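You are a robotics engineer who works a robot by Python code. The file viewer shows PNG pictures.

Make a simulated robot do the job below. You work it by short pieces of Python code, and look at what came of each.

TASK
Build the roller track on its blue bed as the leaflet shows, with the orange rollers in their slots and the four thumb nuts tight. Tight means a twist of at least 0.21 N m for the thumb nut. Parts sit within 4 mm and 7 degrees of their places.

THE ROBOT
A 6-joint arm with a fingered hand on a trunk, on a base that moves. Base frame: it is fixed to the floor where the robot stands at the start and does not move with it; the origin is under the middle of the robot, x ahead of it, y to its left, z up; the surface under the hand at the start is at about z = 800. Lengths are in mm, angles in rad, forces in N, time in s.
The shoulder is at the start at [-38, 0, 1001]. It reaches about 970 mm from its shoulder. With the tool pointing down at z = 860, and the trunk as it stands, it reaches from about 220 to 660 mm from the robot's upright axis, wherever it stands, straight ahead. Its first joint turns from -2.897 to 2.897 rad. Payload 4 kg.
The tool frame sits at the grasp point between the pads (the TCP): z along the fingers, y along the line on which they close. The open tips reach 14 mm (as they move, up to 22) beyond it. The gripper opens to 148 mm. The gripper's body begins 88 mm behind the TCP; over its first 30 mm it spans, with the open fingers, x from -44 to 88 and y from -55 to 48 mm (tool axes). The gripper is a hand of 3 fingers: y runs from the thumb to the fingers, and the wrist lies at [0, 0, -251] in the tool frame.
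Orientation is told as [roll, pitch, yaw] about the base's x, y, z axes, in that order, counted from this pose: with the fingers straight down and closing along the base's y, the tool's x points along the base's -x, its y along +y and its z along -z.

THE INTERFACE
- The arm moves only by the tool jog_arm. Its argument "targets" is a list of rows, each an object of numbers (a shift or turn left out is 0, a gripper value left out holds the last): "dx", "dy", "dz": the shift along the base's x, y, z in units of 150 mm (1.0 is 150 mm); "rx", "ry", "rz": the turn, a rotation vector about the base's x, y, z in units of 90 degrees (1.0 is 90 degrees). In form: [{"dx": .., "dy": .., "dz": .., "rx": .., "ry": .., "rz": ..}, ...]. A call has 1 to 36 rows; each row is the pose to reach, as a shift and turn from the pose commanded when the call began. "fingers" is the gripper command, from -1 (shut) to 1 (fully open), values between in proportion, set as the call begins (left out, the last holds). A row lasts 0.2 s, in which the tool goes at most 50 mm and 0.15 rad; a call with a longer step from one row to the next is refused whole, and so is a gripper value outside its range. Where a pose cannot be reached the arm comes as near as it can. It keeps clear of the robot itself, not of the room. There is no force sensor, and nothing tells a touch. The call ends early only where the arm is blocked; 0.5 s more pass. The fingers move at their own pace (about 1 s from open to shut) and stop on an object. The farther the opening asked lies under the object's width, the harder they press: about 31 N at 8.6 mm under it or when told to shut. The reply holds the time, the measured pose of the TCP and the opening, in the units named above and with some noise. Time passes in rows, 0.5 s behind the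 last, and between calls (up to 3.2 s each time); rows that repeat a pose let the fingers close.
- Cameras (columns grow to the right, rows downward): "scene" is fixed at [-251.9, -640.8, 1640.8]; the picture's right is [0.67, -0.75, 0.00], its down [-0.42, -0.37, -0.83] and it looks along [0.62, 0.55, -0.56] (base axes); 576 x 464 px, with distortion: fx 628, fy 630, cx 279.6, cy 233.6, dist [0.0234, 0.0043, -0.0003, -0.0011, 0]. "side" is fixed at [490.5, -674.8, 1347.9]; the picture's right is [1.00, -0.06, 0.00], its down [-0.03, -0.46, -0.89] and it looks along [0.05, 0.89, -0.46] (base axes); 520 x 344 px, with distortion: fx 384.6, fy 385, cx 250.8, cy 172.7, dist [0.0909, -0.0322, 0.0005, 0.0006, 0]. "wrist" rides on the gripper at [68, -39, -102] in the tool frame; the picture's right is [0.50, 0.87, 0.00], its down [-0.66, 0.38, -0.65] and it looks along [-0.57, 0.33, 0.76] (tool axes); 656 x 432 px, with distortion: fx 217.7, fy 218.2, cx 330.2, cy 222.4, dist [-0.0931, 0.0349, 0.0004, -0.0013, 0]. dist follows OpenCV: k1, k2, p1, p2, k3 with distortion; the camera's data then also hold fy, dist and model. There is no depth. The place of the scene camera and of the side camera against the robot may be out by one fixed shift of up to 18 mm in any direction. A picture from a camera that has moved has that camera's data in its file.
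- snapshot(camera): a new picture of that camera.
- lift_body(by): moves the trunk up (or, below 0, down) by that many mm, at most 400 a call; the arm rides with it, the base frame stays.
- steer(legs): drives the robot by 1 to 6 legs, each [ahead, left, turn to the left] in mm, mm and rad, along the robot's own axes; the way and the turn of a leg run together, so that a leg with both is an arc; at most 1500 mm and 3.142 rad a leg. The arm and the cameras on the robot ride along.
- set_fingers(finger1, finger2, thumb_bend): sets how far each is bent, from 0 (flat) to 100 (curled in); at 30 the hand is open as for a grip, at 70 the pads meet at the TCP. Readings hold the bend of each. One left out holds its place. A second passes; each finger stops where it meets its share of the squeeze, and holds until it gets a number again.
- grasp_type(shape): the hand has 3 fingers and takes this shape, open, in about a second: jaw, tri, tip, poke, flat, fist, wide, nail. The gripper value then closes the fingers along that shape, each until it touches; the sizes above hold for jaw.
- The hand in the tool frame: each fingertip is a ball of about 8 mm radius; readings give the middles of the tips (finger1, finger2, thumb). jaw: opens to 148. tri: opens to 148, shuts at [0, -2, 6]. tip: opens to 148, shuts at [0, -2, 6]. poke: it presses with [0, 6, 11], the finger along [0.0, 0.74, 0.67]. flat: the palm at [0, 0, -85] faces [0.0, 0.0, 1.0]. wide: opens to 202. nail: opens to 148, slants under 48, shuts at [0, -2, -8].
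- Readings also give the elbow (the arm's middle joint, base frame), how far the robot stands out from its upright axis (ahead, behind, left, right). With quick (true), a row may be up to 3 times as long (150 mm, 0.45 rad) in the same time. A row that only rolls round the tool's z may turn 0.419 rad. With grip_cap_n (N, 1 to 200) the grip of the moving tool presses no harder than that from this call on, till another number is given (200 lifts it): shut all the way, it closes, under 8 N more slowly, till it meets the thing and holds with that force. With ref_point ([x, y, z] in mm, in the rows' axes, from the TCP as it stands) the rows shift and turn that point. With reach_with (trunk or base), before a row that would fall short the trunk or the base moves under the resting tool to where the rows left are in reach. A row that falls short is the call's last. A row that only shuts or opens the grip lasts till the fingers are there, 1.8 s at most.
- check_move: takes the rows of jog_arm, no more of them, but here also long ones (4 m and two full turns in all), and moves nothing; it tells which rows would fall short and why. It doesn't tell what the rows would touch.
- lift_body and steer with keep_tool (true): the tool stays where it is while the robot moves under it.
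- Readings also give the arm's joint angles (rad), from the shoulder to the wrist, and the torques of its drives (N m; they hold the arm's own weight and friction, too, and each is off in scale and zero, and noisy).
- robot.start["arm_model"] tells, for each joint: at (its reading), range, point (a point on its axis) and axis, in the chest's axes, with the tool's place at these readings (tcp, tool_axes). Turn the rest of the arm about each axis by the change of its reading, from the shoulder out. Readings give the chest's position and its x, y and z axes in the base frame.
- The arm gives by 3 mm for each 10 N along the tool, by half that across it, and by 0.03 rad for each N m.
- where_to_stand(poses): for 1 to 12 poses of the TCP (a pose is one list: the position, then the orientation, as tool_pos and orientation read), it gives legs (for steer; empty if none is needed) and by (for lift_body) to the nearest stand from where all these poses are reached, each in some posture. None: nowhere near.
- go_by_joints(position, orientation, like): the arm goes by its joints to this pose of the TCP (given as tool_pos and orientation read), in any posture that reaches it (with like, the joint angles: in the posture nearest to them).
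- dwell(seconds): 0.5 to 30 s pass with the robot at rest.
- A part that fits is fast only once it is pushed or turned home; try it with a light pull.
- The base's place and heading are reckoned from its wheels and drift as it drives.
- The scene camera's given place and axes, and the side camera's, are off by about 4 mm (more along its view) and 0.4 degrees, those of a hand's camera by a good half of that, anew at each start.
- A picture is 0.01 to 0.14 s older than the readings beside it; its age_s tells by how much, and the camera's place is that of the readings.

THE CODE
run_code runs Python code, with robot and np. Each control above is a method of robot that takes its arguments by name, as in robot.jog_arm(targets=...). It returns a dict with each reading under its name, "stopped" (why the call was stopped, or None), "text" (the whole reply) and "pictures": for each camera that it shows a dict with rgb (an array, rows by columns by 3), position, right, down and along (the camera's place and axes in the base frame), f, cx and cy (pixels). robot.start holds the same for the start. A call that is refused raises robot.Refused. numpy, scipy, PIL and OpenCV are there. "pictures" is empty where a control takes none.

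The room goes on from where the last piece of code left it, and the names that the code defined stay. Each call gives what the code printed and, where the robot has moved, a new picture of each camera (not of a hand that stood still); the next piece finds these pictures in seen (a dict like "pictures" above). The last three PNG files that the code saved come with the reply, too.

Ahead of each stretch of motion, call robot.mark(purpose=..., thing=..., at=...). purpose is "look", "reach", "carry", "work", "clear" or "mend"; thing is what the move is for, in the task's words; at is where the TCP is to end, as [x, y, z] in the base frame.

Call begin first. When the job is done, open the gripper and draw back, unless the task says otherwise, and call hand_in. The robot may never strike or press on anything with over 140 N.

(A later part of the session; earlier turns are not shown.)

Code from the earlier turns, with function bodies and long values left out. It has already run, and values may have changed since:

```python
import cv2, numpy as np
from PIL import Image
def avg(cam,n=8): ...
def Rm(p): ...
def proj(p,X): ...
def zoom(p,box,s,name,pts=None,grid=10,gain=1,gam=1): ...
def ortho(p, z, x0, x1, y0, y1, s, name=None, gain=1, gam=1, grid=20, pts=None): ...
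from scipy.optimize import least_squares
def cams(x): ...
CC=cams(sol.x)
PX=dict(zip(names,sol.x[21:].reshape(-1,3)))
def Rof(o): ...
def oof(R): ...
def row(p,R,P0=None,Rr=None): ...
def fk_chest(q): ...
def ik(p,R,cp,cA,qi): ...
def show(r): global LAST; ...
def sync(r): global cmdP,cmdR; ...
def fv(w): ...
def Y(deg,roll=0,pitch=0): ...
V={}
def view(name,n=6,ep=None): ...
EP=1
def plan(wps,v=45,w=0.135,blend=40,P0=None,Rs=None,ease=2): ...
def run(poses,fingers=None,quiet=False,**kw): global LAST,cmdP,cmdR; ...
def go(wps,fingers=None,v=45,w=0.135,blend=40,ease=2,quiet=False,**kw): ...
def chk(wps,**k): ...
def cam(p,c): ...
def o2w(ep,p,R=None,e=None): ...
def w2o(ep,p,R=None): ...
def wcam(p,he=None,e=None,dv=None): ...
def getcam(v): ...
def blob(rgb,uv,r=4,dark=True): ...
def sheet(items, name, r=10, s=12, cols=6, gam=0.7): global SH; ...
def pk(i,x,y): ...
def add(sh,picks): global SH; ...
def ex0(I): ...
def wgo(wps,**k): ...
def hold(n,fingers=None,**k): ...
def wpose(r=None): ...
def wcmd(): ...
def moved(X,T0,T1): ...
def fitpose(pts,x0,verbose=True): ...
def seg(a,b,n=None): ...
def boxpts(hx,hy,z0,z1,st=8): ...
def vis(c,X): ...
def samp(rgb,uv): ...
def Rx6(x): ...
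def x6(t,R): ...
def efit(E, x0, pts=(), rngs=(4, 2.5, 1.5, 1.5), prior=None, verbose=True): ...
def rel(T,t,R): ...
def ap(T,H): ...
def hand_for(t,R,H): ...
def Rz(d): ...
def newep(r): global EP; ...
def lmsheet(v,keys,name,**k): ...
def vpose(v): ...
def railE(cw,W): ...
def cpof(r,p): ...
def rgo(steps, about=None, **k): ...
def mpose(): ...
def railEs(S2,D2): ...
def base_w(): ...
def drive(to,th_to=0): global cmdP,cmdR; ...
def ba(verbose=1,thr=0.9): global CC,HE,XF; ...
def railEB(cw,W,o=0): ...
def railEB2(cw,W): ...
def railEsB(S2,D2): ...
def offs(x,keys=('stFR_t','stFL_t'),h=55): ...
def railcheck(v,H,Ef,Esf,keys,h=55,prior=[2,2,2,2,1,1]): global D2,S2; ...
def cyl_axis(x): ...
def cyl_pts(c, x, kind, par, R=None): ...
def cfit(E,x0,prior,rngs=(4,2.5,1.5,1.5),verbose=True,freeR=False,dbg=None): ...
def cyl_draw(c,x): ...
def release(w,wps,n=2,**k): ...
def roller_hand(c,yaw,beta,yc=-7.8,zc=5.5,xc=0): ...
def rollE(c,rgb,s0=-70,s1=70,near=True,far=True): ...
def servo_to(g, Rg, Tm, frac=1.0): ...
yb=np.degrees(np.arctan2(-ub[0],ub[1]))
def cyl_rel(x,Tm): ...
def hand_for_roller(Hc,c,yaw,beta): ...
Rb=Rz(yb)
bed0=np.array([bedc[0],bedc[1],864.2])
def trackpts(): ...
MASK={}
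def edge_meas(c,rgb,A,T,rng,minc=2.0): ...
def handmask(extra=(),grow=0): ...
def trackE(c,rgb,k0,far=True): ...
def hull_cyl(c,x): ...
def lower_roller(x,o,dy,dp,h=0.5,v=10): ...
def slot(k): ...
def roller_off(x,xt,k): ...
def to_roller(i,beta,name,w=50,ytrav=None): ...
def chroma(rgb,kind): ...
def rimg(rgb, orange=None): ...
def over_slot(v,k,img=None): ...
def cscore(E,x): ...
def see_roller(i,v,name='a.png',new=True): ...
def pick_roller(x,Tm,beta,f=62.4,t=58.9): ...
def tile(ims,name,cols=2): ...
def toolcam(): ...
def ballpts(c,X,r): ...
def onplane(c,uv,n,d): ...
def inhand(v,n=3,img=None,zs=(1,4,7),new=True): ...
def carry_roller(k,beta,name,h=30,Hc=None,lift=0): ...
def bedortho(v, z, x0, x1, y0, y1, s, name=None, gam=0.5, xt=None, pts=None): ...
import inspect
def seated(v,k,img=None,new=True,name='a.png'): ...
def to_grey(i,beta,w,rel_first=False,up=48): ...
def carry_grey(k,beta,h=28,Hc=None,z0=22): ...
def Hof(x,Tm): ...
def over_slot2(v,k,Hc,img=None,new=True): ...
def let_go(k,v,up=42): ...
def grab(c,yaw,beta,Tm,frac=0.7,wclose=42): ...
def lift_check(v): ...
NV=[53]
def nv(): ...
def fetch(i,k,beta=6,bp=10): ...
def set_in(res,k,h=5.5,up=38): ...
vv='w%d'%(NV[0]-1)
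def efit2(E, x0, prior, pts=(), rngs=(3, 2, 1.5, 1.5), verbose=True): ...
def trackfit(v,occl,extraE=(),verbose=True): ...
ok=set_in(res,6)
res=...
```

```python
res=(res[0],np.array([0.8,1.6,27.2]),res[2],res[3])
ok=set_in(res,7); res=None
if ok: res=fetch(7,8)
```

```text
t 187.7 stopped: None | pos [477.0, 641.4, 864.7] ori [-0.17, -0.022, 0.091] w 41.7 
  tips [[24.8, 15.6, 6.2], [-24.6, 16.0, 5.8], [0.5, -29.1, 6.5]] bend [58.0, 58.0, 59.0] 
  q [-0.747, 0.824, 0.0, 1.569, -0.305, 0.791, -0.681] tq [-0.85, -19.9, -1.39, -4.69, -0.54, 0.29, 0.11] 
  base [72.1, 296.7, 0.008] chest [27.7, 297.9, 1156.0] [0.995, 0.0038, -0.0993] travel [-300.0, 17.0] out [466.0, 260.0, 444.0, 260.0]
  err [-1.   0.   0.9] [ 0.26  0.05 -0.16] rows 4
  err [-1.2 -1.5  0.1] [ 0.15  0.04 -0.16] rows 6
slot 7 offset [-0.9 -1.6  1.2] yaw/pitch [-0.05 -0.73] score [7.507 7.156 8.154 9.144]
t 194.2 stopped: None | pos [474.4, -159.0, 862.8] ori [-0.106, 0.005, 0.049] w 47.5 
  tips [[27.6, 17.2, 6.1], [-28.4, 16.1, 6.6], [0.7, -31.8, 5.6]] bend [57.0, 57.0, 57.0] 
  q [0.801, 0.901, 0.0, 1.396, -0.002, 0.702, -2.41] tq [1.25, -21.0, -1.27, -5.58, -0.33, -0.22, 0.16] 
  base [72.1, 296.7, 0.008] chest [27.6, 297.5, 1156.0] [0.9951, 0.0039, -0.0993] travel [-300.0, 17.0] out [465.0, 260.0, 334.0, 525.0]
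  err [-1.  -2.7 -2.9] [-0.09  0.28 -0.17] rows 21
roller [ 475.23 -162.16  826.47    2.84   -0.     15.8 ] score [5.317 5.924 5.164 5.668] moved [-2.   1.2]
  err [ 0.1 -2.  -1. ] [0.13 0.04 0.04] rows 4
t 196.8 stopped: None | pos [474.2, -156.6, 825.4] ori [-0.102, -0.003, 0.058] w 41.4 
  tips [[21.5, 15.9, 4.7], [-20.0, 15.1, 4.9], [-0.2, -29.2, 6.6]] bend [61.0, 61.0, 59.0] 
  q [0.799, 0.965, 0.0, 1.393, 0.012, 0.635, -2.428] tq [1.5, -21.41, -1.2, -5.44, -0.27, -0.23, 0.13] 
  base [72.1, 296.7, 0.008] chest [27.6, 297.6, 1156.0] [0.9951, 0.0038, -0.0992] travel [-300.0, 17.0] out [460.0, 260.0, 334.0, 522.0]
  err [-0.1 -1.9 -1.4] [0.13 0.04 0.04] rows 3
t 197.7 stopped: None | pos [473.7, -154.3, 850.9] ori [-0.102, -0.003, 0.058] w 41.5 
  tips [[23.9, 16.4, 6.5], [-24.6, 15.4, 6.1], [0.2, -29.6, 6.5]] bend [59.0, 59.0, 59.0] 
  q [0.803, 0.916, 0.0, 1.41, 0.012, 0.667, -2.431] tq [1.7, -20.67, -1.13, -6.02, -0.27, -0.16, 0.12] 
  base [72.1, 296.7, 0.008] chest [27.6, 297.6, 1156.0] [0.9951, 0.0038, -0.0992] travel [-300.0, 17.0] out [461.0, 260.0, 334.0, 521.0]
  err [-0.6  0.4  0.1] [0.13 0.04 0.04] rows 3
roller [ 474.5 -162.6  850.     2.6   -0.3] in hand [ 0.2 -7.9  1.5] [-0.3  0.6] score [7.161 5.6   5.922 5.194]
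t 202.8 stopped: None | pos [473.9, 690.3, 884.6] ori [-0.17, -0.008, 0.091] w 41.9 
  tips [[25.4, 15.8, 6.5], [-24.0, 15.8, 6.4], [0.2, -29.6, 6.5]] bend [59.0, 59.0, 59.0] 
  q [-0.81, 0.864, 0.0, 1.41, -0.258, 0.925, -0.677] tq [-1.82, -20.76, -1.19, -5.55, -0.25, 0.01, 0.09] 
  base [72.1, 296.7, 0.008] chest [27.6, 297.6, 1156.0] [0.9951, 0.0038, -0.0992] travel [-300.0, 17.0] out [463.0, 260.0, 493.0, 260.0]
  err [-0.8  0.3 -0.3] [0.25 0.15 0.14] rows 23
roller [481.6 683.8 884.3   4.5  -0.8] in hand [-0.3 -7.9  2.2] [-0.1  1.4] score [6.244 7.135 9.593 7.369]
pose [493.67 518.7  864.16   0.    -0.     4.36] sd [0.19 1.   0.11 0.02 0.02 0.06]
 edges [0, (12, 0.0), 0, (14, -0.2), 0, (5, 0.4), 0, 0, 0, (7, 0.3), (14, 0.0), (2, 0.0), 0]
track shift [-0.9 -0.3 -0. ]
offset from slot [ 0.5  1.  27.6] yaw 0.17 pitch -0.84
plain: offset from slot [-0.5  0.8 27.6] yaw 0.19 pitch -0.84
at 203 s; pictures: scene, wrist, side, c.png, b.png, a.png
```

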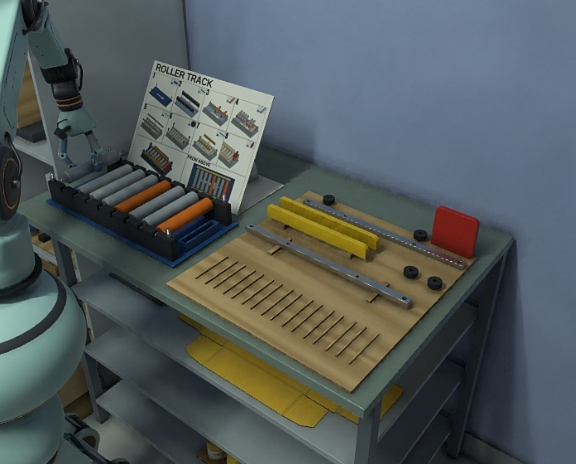

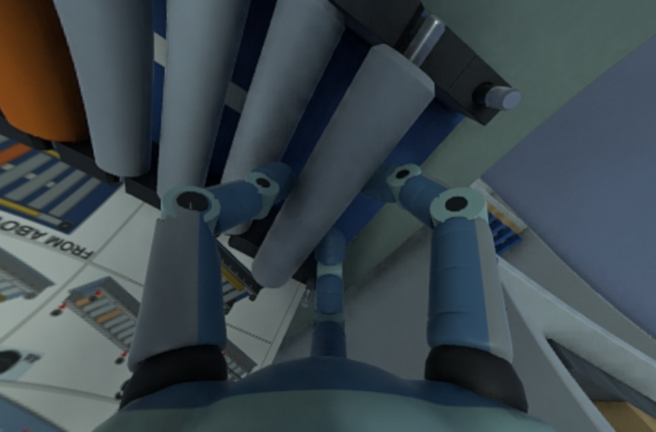

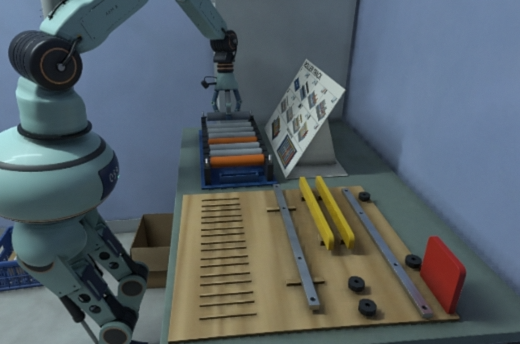

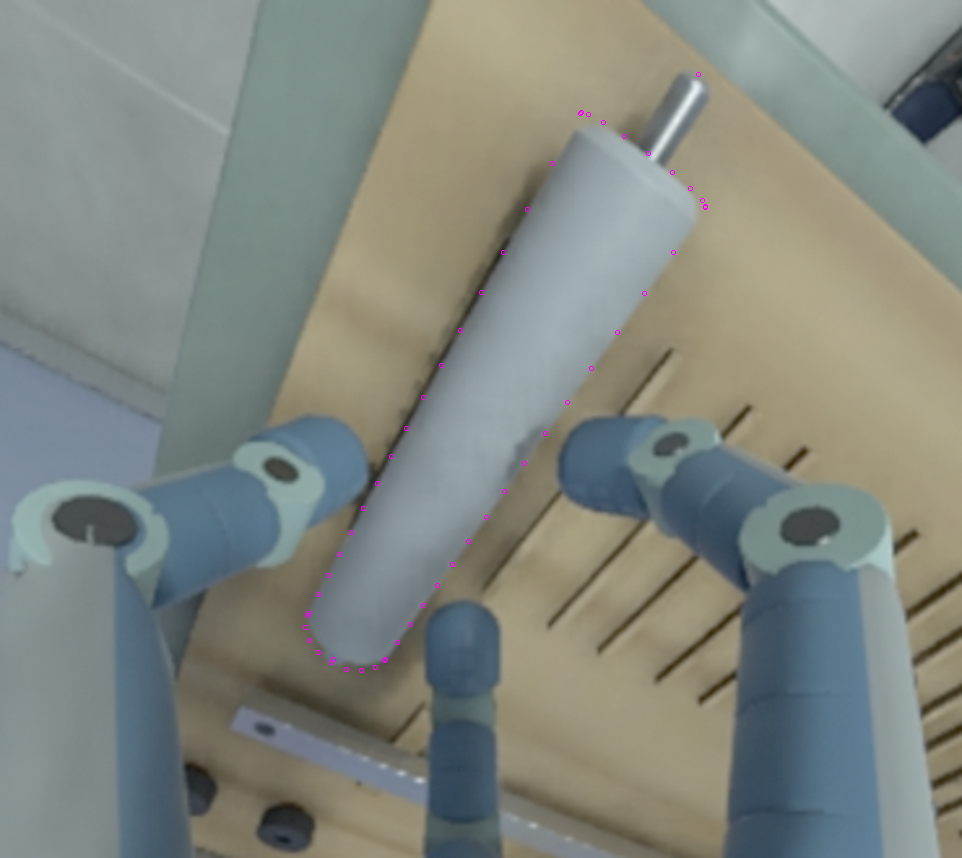

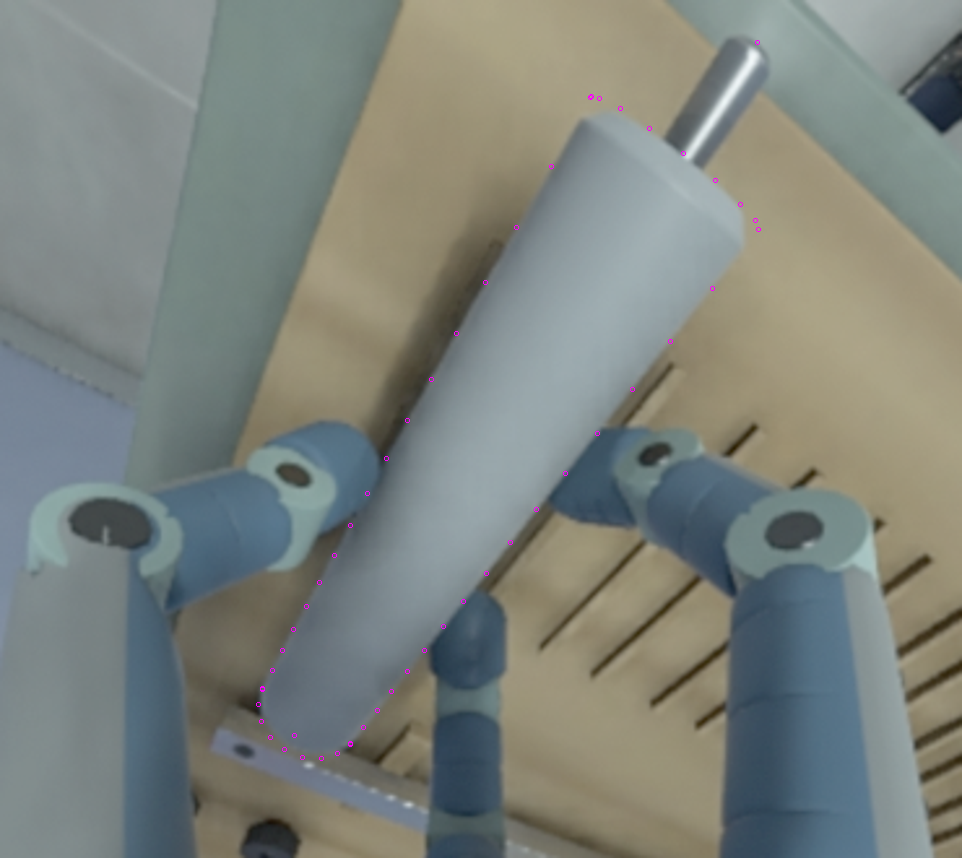

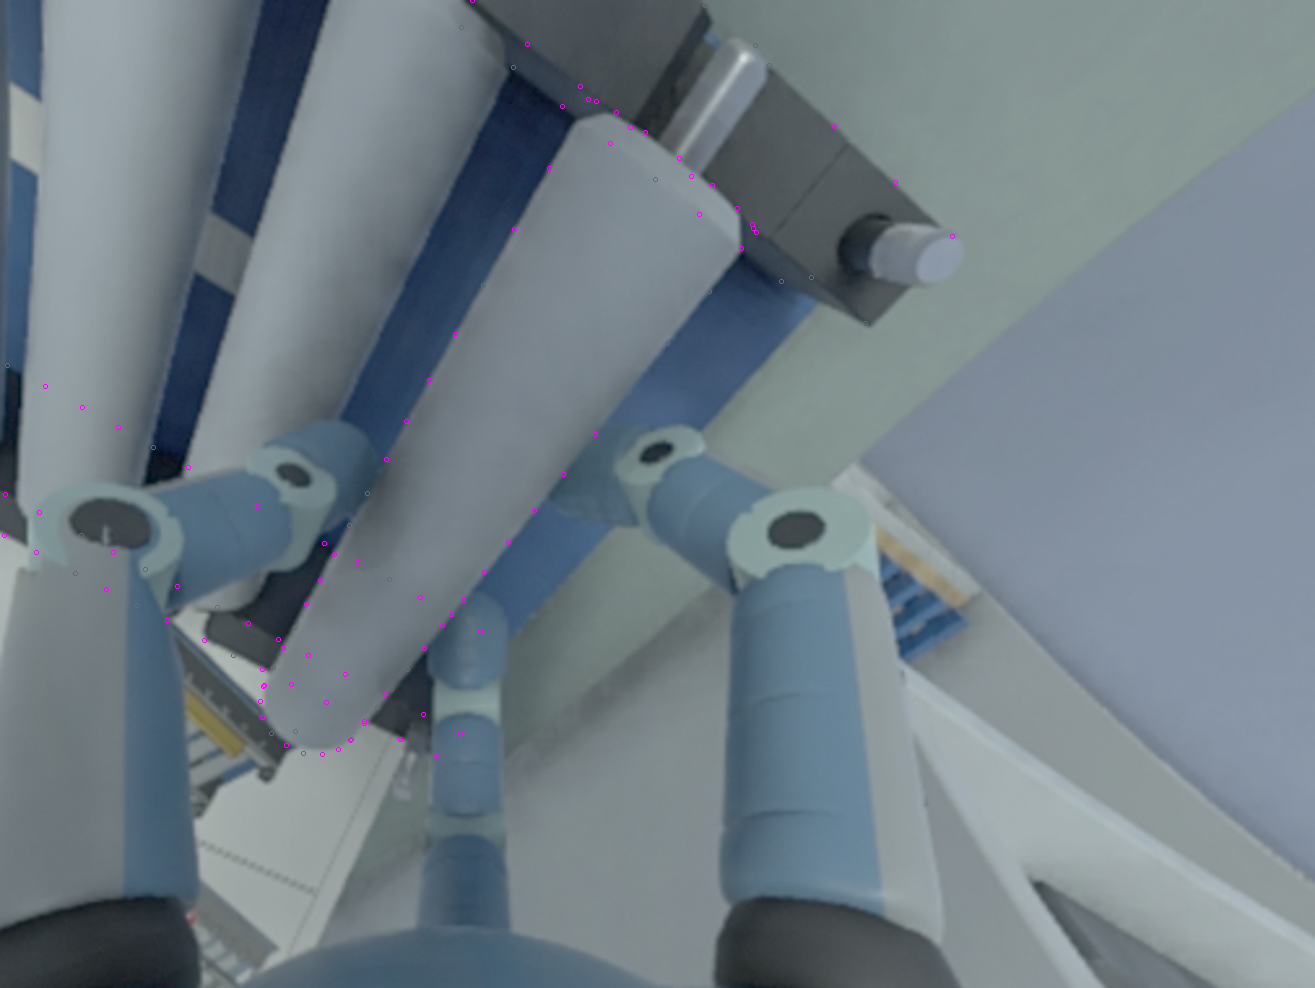

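```python
res=(res[0],np.array([0.3,0.8,27.6]),res[2],res[3])
ok=set_in(res,8,up=48); res=None
sN=avg('scene',8); dN=avg('side',8)
P=[]
for k in range(1,9):
    for s in(-95,95): P.append(slot(k)+Rb@[s,0,0])
zoom(sN,(30,130,260,280),5,'a.png',gam=.6,pts=proj(CC['s'],np.array(P)),grid=0)
zoom(dN,(180,90,300,200),8,'b.png',gam=.6,pts=proj(CC['d'],np.array(P)),grid=0)
```

```text
t 204.0 stopped: None | pos [473.3, 688.7, 861.9] ori [-0.171, -0.02, 0.083] w 41.9 
  tips [[25.4, 15.8, 6.5], [-24.0, 15.8, 6.4], [0.2, -29.6, 6.5]] bend [59.0, 59.0, 59.0] 
  q [-0.81, 0.897, 0.0, 1.419, -0.279, 0.878, -0.646] tq [-1.8, -20.88, -1.16, -5.89, -0.34, 0.01, 0.1] 
  base [72.1, 296.7, 0.008] chest [27.6, 297.7, 1156.0] [0.9951, 0.0038, -0.0993] travel [-300.0, 17.0] out [463.0, 260.0, 492.0, 260.0]
  err [-1.2 -0.2 -0.9] [ 0.2   0.04 -0.15] rows 4
  err [-1.3 -1.6 -0.4] [ 0.2   0.04 -0.15] rows 6
slot 8 offset [ 0.5 -1.3  2. ] yaw/pitch [-0.03 -1.38] score [7.496 6.773 7.601 7.889]
at 206 s; pictures: scene, wrist, side, s.png, a.png, b.png
```

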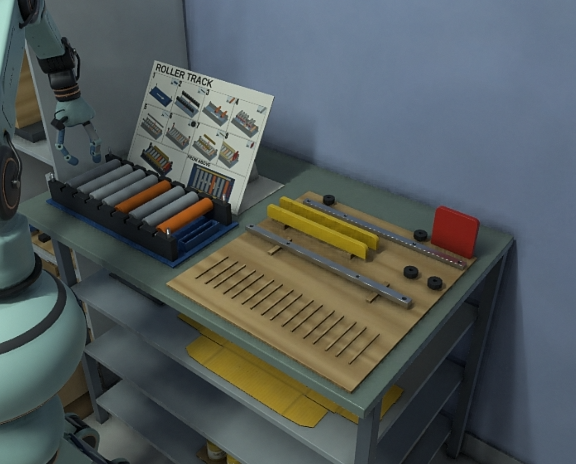

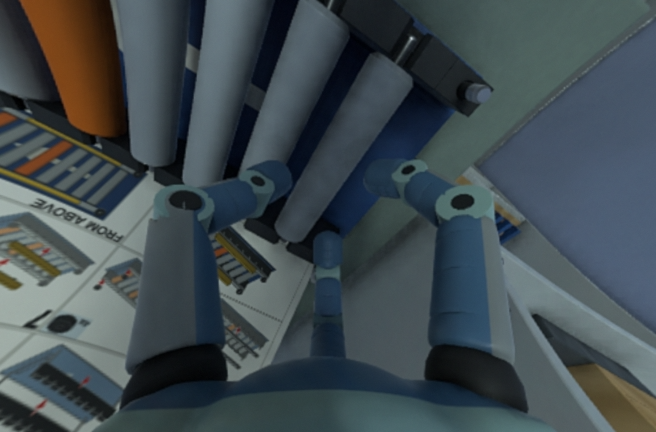

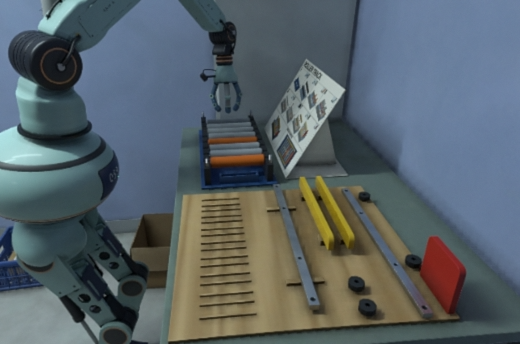

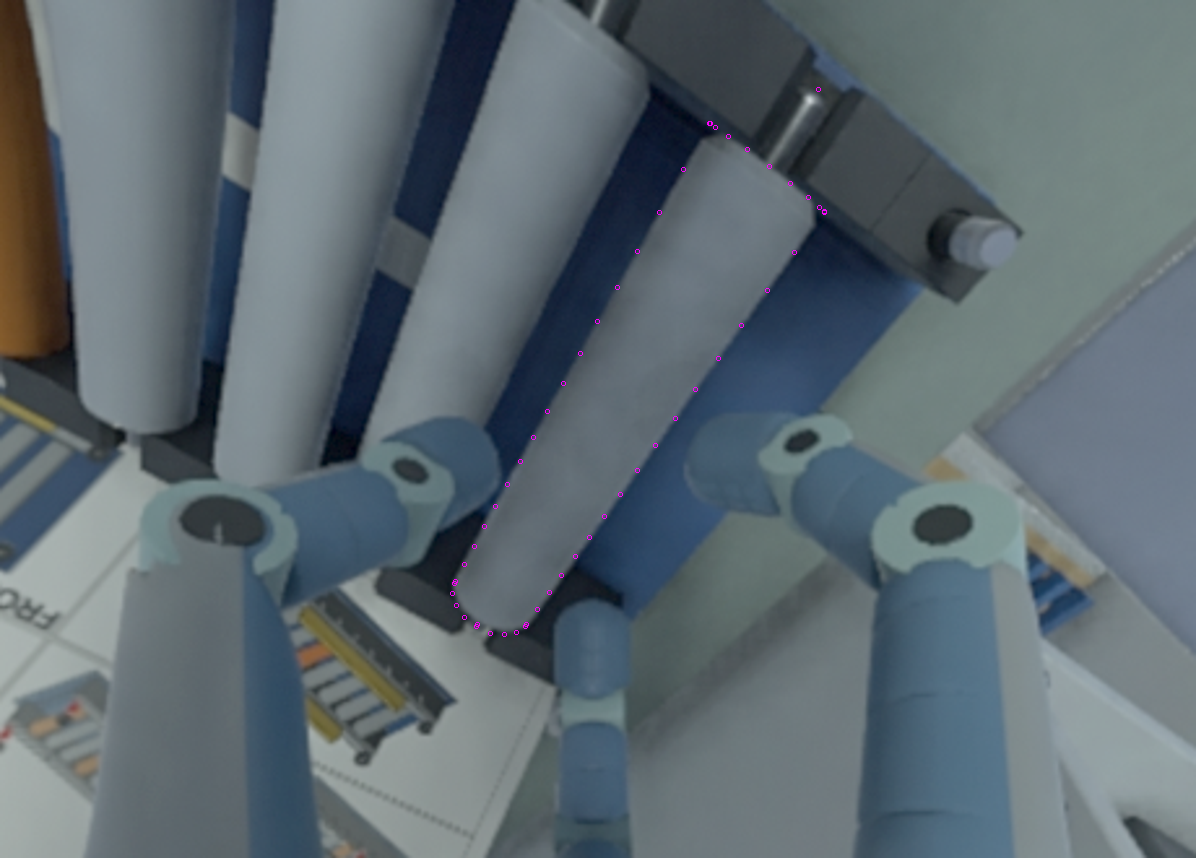

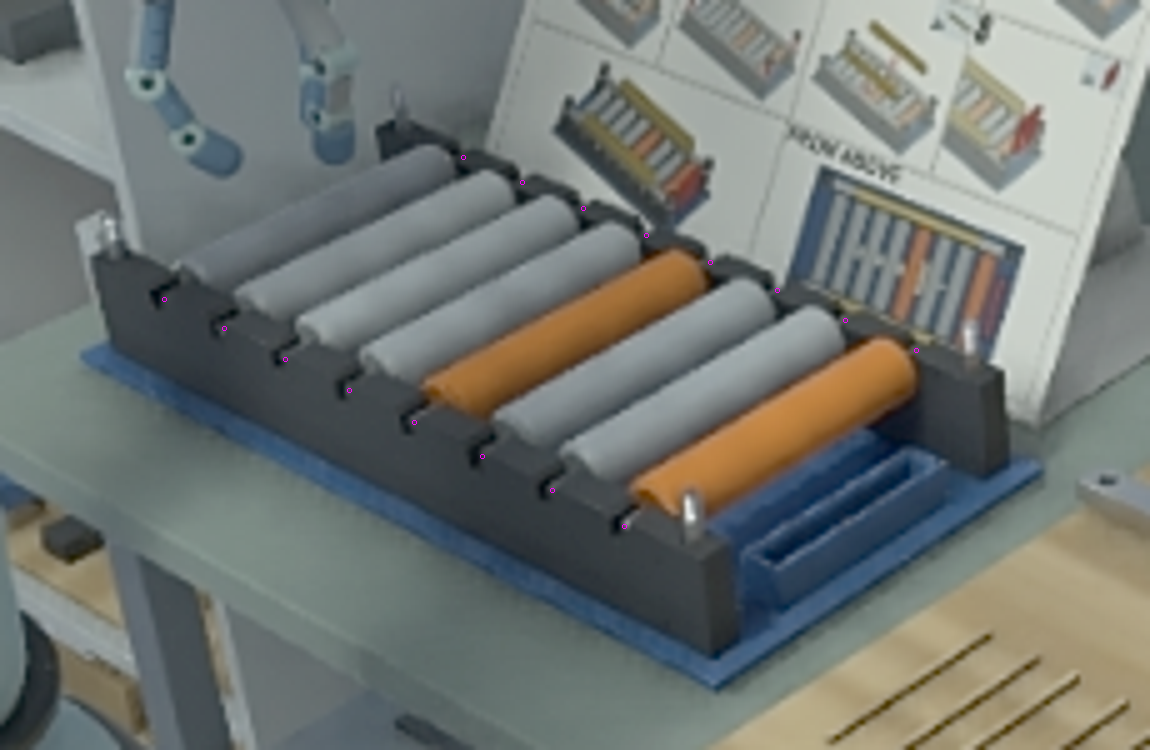

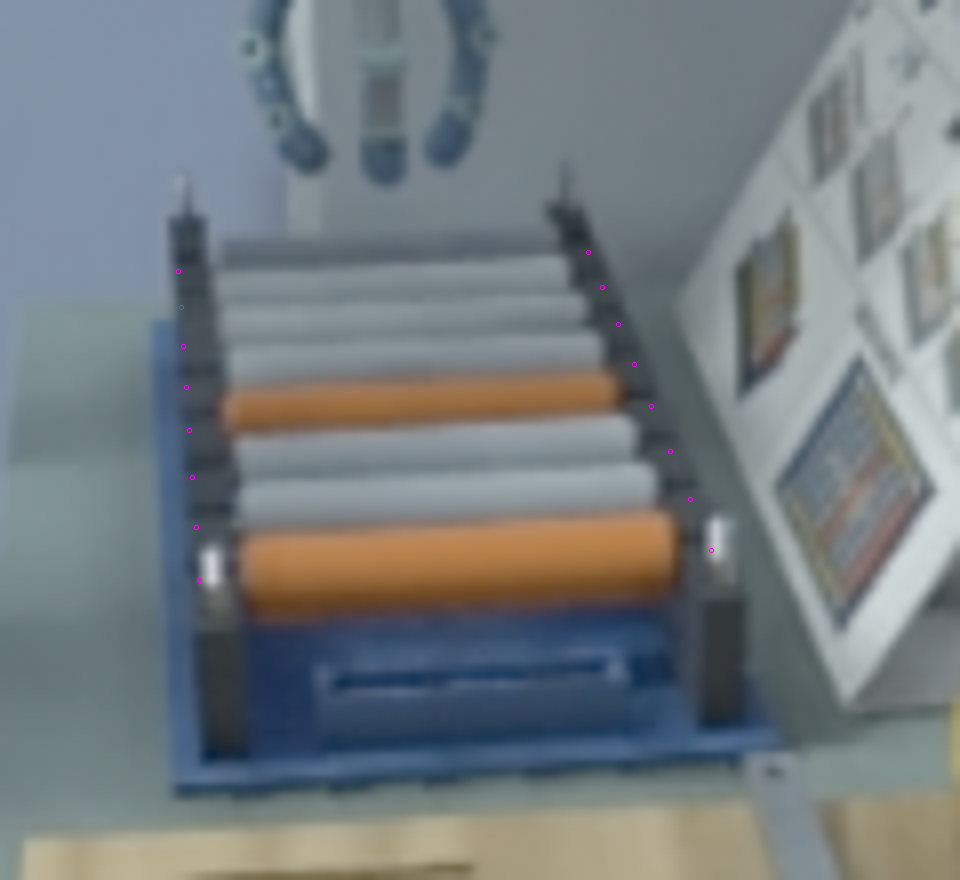

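```python
zoom(sN,(0,250,250,464),4,'a.png',gam=.5,grid=20)
print(list(V.keys()))
print({k:np.round(v,1).tolist() for k,v in PX.items()})
c=dict(getcam('w43')); print(c.keys())
ims=[]
for v in ['w43','w49','w53']:
    ims.append(ortho(getcam(v),120,-200,450,-100,700,0.8,gam=.5,grid=50))
tile(ims,'b.png',cols=2)
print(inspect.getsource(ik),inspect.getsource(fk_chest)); print(robot.start['arm_model'])
```

```text
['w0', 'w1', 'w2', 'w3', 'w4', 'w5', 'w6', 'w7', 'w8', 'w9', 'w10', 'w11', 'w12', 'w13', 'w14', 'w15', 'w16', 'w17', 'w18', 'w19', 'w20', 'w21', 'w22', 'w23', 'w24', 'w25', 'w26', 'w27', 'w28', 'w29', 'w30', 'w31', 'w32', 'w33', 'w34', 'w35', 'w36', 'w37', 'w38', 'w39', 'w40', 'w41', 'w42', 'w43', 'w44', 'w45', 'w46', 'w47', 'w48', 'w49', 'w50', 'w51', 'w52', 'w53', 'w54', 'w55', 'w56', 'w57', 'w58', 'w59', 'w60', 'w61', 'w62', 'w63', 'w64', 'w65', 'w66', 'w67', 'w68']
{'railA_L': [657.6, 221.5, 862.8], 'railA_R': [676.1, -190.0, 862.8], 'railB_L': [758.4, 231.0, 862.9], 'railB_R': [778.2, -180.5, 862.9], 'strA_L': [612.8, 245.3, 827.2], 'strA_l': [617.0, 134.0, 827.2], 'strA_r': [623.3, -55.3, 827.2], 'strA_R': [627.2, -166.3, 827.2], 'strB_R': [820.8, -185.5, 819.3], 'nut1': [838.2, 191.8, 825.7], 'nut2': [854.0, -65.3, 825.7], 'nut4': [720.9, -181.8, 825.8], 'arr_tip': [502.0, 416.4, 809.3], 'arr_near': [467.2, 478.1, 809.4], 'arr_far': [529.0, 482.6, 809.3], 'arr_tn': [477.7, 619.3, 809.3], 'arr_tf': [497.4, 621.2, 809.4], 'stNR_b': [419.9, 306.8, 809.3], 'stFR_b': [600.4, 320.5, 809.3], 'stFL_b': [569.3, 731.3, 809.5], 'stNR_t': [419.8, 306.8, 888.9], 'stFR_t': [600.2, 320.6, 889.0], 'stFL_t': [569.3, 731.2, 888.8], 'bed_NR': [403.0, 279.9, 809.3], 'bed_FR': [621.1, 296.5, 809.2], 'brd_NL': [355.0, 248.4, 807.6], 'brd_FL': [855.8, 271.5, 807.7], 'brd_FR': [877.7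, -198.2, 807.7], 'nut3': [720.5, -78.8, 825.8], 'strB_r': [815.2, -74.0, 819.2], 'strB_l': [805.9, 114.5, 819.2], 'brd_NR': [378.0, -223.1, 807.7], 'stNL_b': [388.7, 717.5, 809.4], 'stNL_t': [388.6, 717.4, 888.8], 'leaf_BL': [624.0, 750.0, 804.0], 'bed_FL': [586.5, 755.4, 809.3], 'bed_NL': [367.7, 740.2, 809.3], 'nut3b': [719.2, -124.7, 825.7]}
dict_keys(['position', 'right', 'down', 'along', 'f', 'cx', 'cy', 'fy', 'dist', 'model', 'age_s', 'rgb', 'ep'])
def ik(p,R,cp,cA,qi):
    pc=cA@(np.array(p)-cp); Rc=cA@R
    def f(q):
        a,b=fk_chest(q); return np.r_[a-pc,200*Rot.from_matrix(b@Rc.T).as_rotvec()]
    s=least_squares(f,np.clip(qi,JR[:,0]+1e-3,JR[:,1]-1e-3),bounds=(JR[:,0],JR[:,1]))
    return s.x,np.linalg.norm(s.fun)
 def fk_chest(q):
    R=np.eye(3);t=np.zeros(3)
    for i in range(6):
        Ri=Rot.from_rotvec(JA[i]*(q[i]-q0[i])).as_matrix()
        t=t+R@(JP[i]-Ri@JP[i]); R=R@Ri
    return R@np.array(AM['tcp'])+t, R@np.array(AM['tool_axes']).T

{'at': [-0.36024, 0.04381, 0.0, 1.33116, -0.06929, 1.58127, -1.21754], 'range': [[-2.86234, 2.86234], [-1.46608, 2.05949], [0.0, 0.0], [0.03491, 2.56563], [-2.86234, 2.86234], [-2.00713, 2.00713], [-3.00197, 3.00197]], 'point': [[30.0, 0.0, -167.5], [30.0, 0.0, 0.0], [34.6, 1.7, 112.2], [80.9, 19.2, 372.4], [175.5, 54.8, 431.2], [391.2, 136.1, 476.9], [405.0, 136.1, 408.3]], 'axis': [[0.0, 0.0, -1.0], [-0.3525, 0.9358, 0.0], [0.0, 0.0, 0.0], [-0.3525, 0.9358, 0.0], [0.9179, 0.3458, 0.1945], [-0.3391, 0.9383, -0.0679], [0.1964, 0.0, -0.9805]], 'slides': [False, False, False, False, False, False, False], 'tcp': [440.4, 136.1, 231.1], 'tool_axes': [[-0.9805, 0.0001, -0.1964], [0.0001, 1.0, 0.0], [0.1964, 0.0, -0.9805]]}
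at 206 s; pictures: a.png, b.png
```

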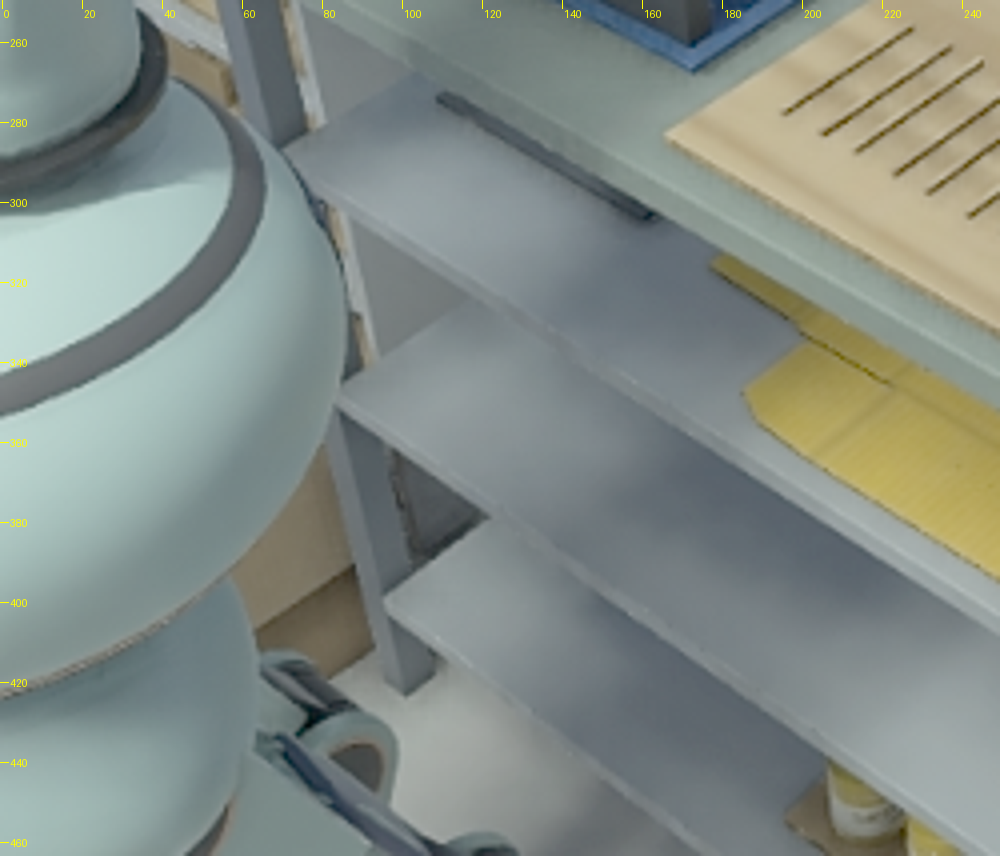

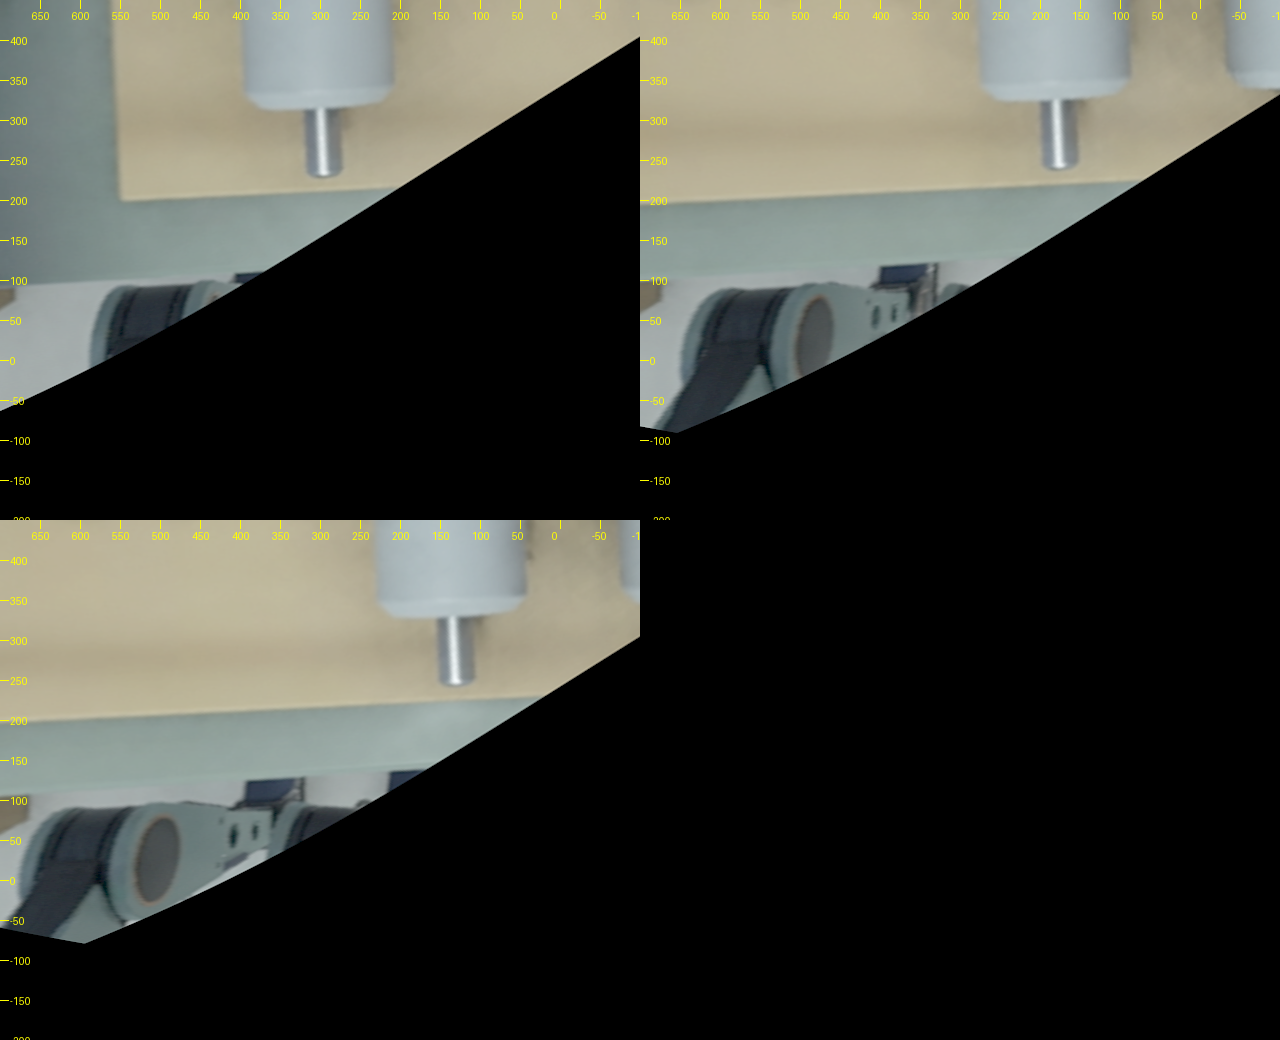

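```python
sA=(PX['strA_L']+PX['strA_R'])/2; d=PX['strA_L']-PX['strA_R']; ysA=np.degrees(np.arctan2(-d[0],d[1])); print(sA,ysA,np.linalg.norm(d))
def bar_hand(c,yaw,zt,yc=-4.5,roll=0):
    # c: bar centre (xy); zt: height of the tip centres; hand with thumb on the near side
    R=Rz(yaw-90)@Y(0,roll=roll); return np.array([c[0],c[1],zt])-R@[0,yc,6],R
g,Rg=bar_hand(sA,ysA,821.5); hv=g+[0,0,36]; print(g)
p,R=wcmd()
wps=[([490,560,925],Y(-8,roll=-7)),([545,270,925],Y(-58)),([hv[0]-8,hv[1]+50,895],Y(-84)),(hv,Rg)]
print(chk([w2o(EP,*q) for q in wps]))
robot.mark(purpose='reach',thing='metal strip',at=list(g))
r=wgo(wps,fingers=52,v=44,blend=35)
v=nv(); view(v,5); print(v,vpose(v)[0])
ortho(getcam(v),827.2,570,680,-200,100,4.5,'a.png',gam=.7,pts=[PX['strA_r'],PX['strA_R'],sA])
Image.fromarray(V[v]['rgb']).resize((1312,864),Image.BICUBIC).save('c.png')
```

```text
[619.995  39.513 827.173] 2.0118098167278347 411.8705352979414
[624.492  39.671 827.5  ]
every row is in reach
t 210.1 stopped: None | pos [622.7, 41.2, 864.4] ori [0.0, 0.003, -1.527] w 51.5 
  tips [[29.4, 16.6, 5.6], [-29.3, 17.1, 6.3], [-0.4, -33.6, 5.3]] bend [56.0, 56.0, 56.0] 
  q [0.431, 0.929, 0.0, 1.285, 0.059, 0.841, -0.51] tq [0.53, -21.56, -1.22, -5.75, -0.26, -0.14, 0.17] 
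  base [72.1, 296.7, 0.008] chest [27.6, 297.6, 1156.0] [0.9951, 0.0038, -0.0993] travel [-300.0, 17.0] out [608.0, 260.0, 334.0, 324.0]
  err [0.9 1.6 0.9] [0.17 0.01 0.12] rows 18
w69 [624.128  40.102 862.844]
at 210 s; pictures: scene, wrist, side, a.png, c.png
```

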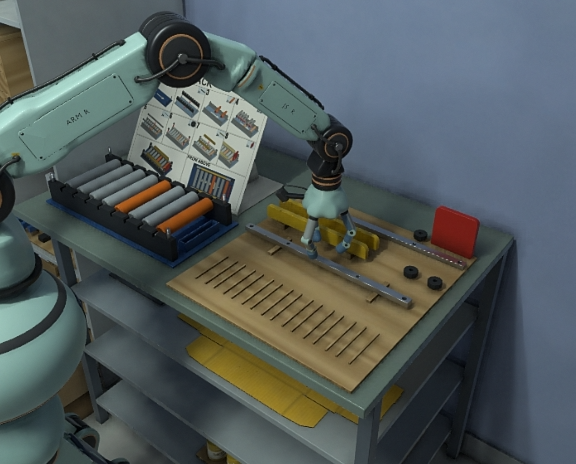

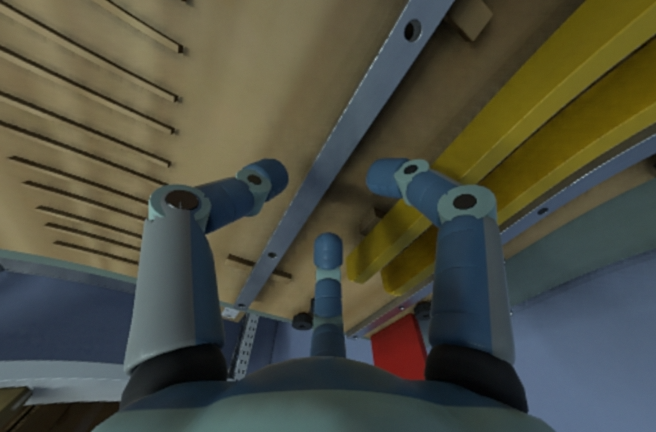

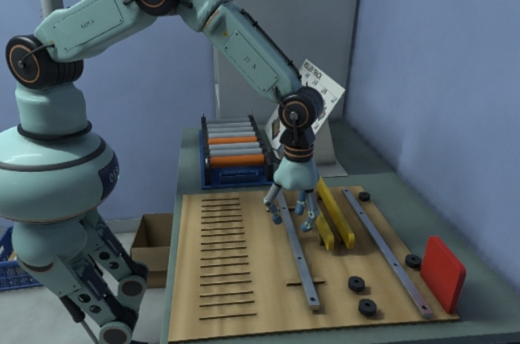

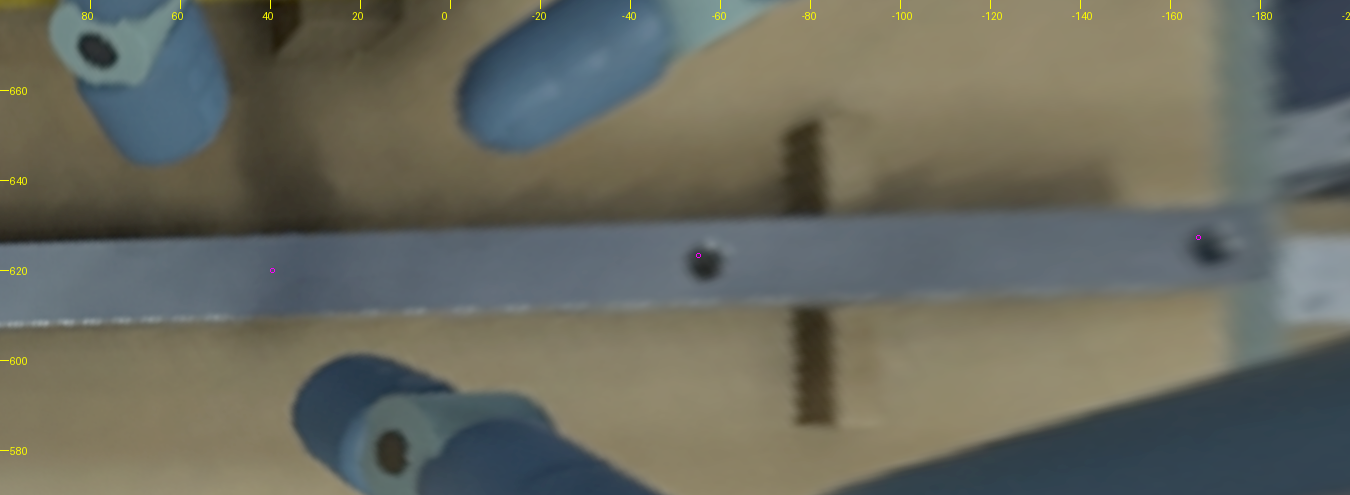

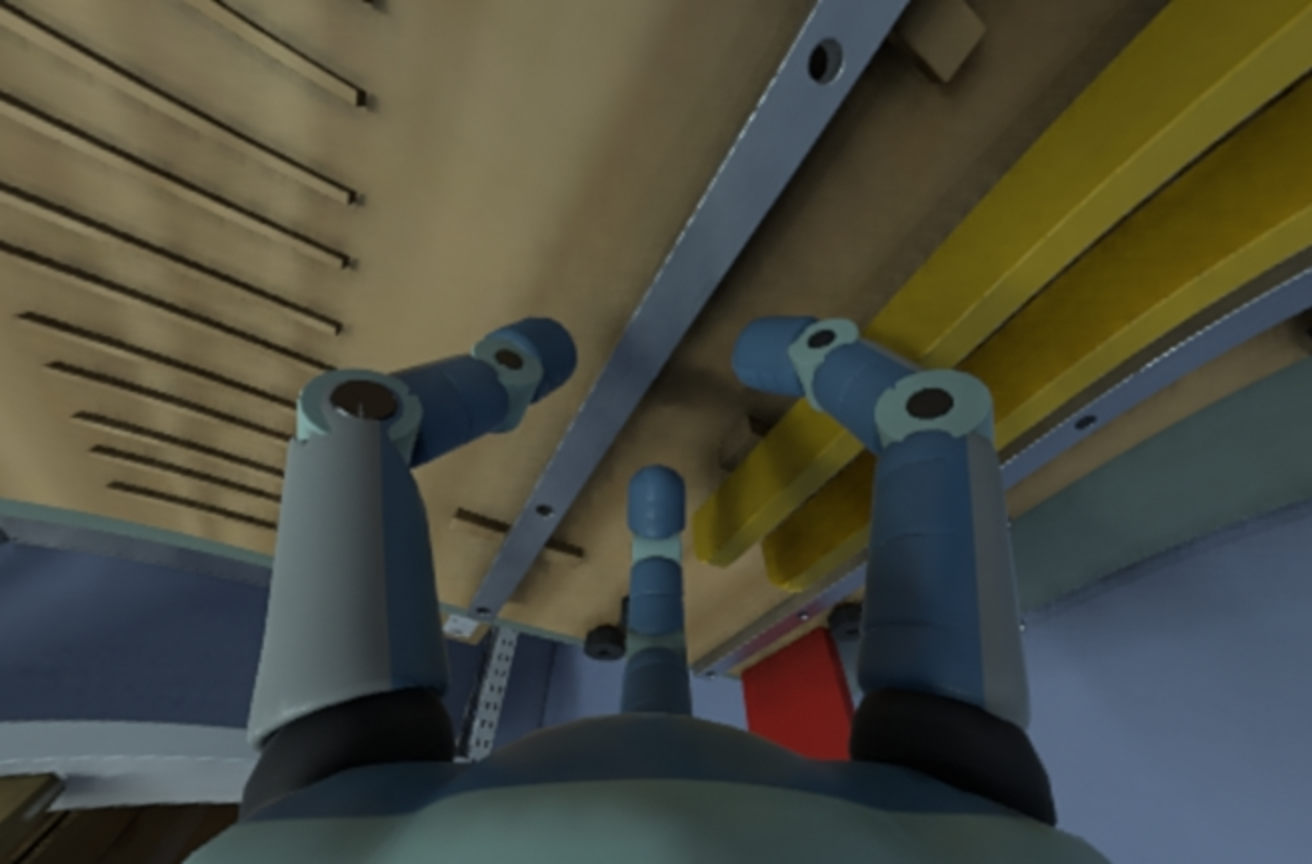

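```python
def lortho(c,x,z,x0,x1,y0,y1,s,name=None,gam=.6,pts=None,grid=5):
    # ortho in the frame of pose x
    c=dict(c); R=Rx6(x); o=x[:3]
    c['position']=R.T@(c['position']-o)
    for k in('right','down','along'): c[k]=R.T@c[k]
    return ortho(c,z,x0,x1,y0,y1,s,name,gam=gam,grid=grid,pts=pts)
circ=lambda cx,cy,r,n=16:[(cx+r*np.cos(a),cy+r*np.sin(a)) for a in np.linspace(0,2*np.pi,n,endpoint=False)]
xs0=np.r_[sA,0,0,ysA]
c=getcam(v)
ims=[lortho(c,xs0,0,-16,16,y-20,y+20,13,pts=circ(0,y,4.5)+[(s,y+t) for s in(-9,9) for t in(-15,0,15)]) for y in(94.6,0,-94.6,-205.85)]
tile(ims,'a.png')
```

```text
at 210 s; pictures: a.png
```

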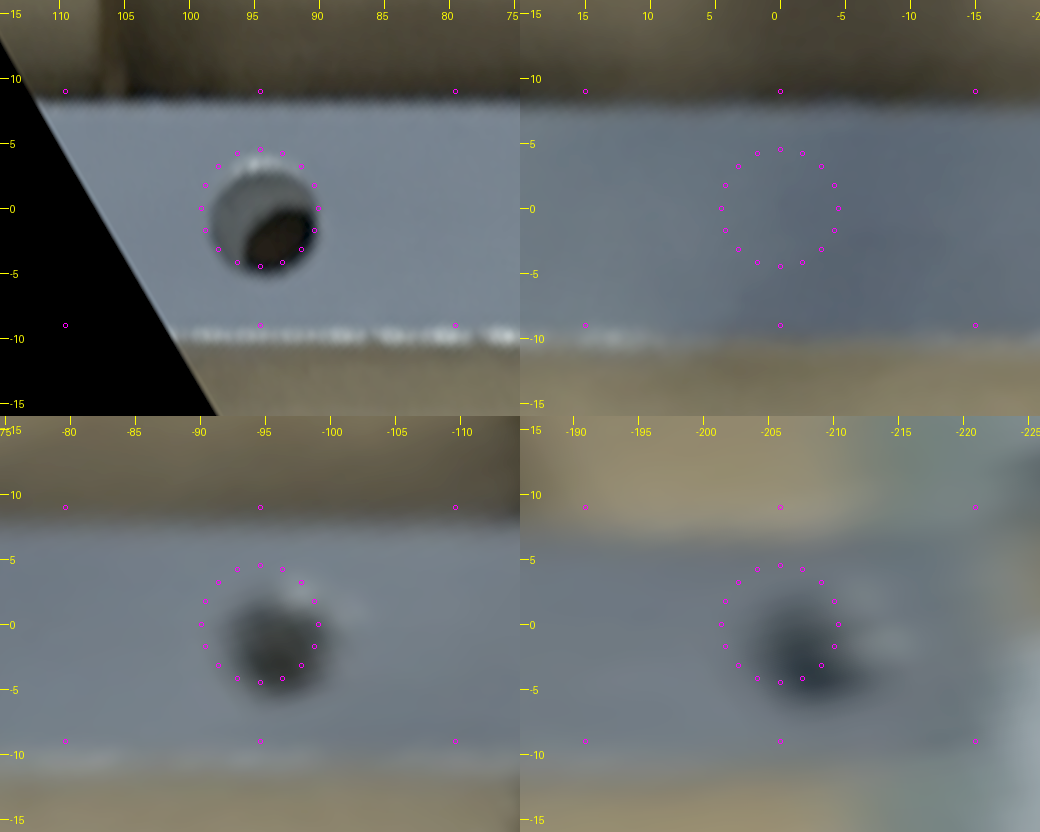

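```python
Tm=vpose(v); cA=sA+Rz(ysA)@[-1.3,-0.3,0]
g,Rg=bar_hand(cA,ysA-0.1,821.6)
g2,R2=servo_to(g,Rg,Tm,0.7); print(g,g2)
robot.mark(purpose='reach',thing='metal strip',at=list(g))
r=wgo([(g2+[0,0,20],R2),(g2,R2)],v=18,blend=4)
r=robot.set_fingers(finger1=61,finger2=61,thumb_bend=72); show(r)
v=nv(); view(v,4)
Image.fromarray(V[v]['rgb']).resize((1312,864),Image.BICUBIC).save('c.png')
```

```text
[623.203  39.317 827.6  ] [623.458  39.015 828.059]
t 211.2 stopped: None | pos [620.0, 38.6, 827.3] ori [-0.001, 0.003, -1.534] w 51.5 
  tips [[29.4, 16.6, 5.6], [-29.3, 17.1, 6.3], [-0.4, -33.6, 5.3]] bend [56.0, 56.0, 56.0] 
  q [0.433, 0.993, 0.0, 1.269, 0.061, 0.792, -0.508] tq [0.53, -22.03, -1.28, -5.43, -0.2, -0.15, 0.18] 
  base [72.1, 296.7, 0.008] chest [27.6, 297.6, 1156.0] [0.9951, 0.0038, -0.0993] travel [-300.0, 17.0] out [607.0, 260.0, 334.0, 327.0]
  err [-0.8 -0.3 -0.8] [ 0.28  0.13 -0.05] rows 4
t 212.5 stopped: None | pos [620.2, 37.6, 828.1] ori [0.001, 0.001, -1.534] w 20.2 
  tips [[22.5, 19.3, 7.0], [-21.6, 19.1, 7.3], [0.0, -8.7, 7.5]] bend [59.0, 59.0, 70.0] 
  q [0.435, 0.99, 0.0, 1.272, 0.063, 0.789, -0.51] tq [0.52, -20.24, -1.28, -5.6, 0.09, -0.25, 0.08] 
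  base [72.1, 296.7, 0.008] chest [27.3, 297.7, 1156.0] [0.9951, 0.0038, -0.099] travel [-300.0, 17.0] out [606.0, 260.0, 334.0, 322.0]
at 212 s; pictures: scene, wrist, side, c.png
```

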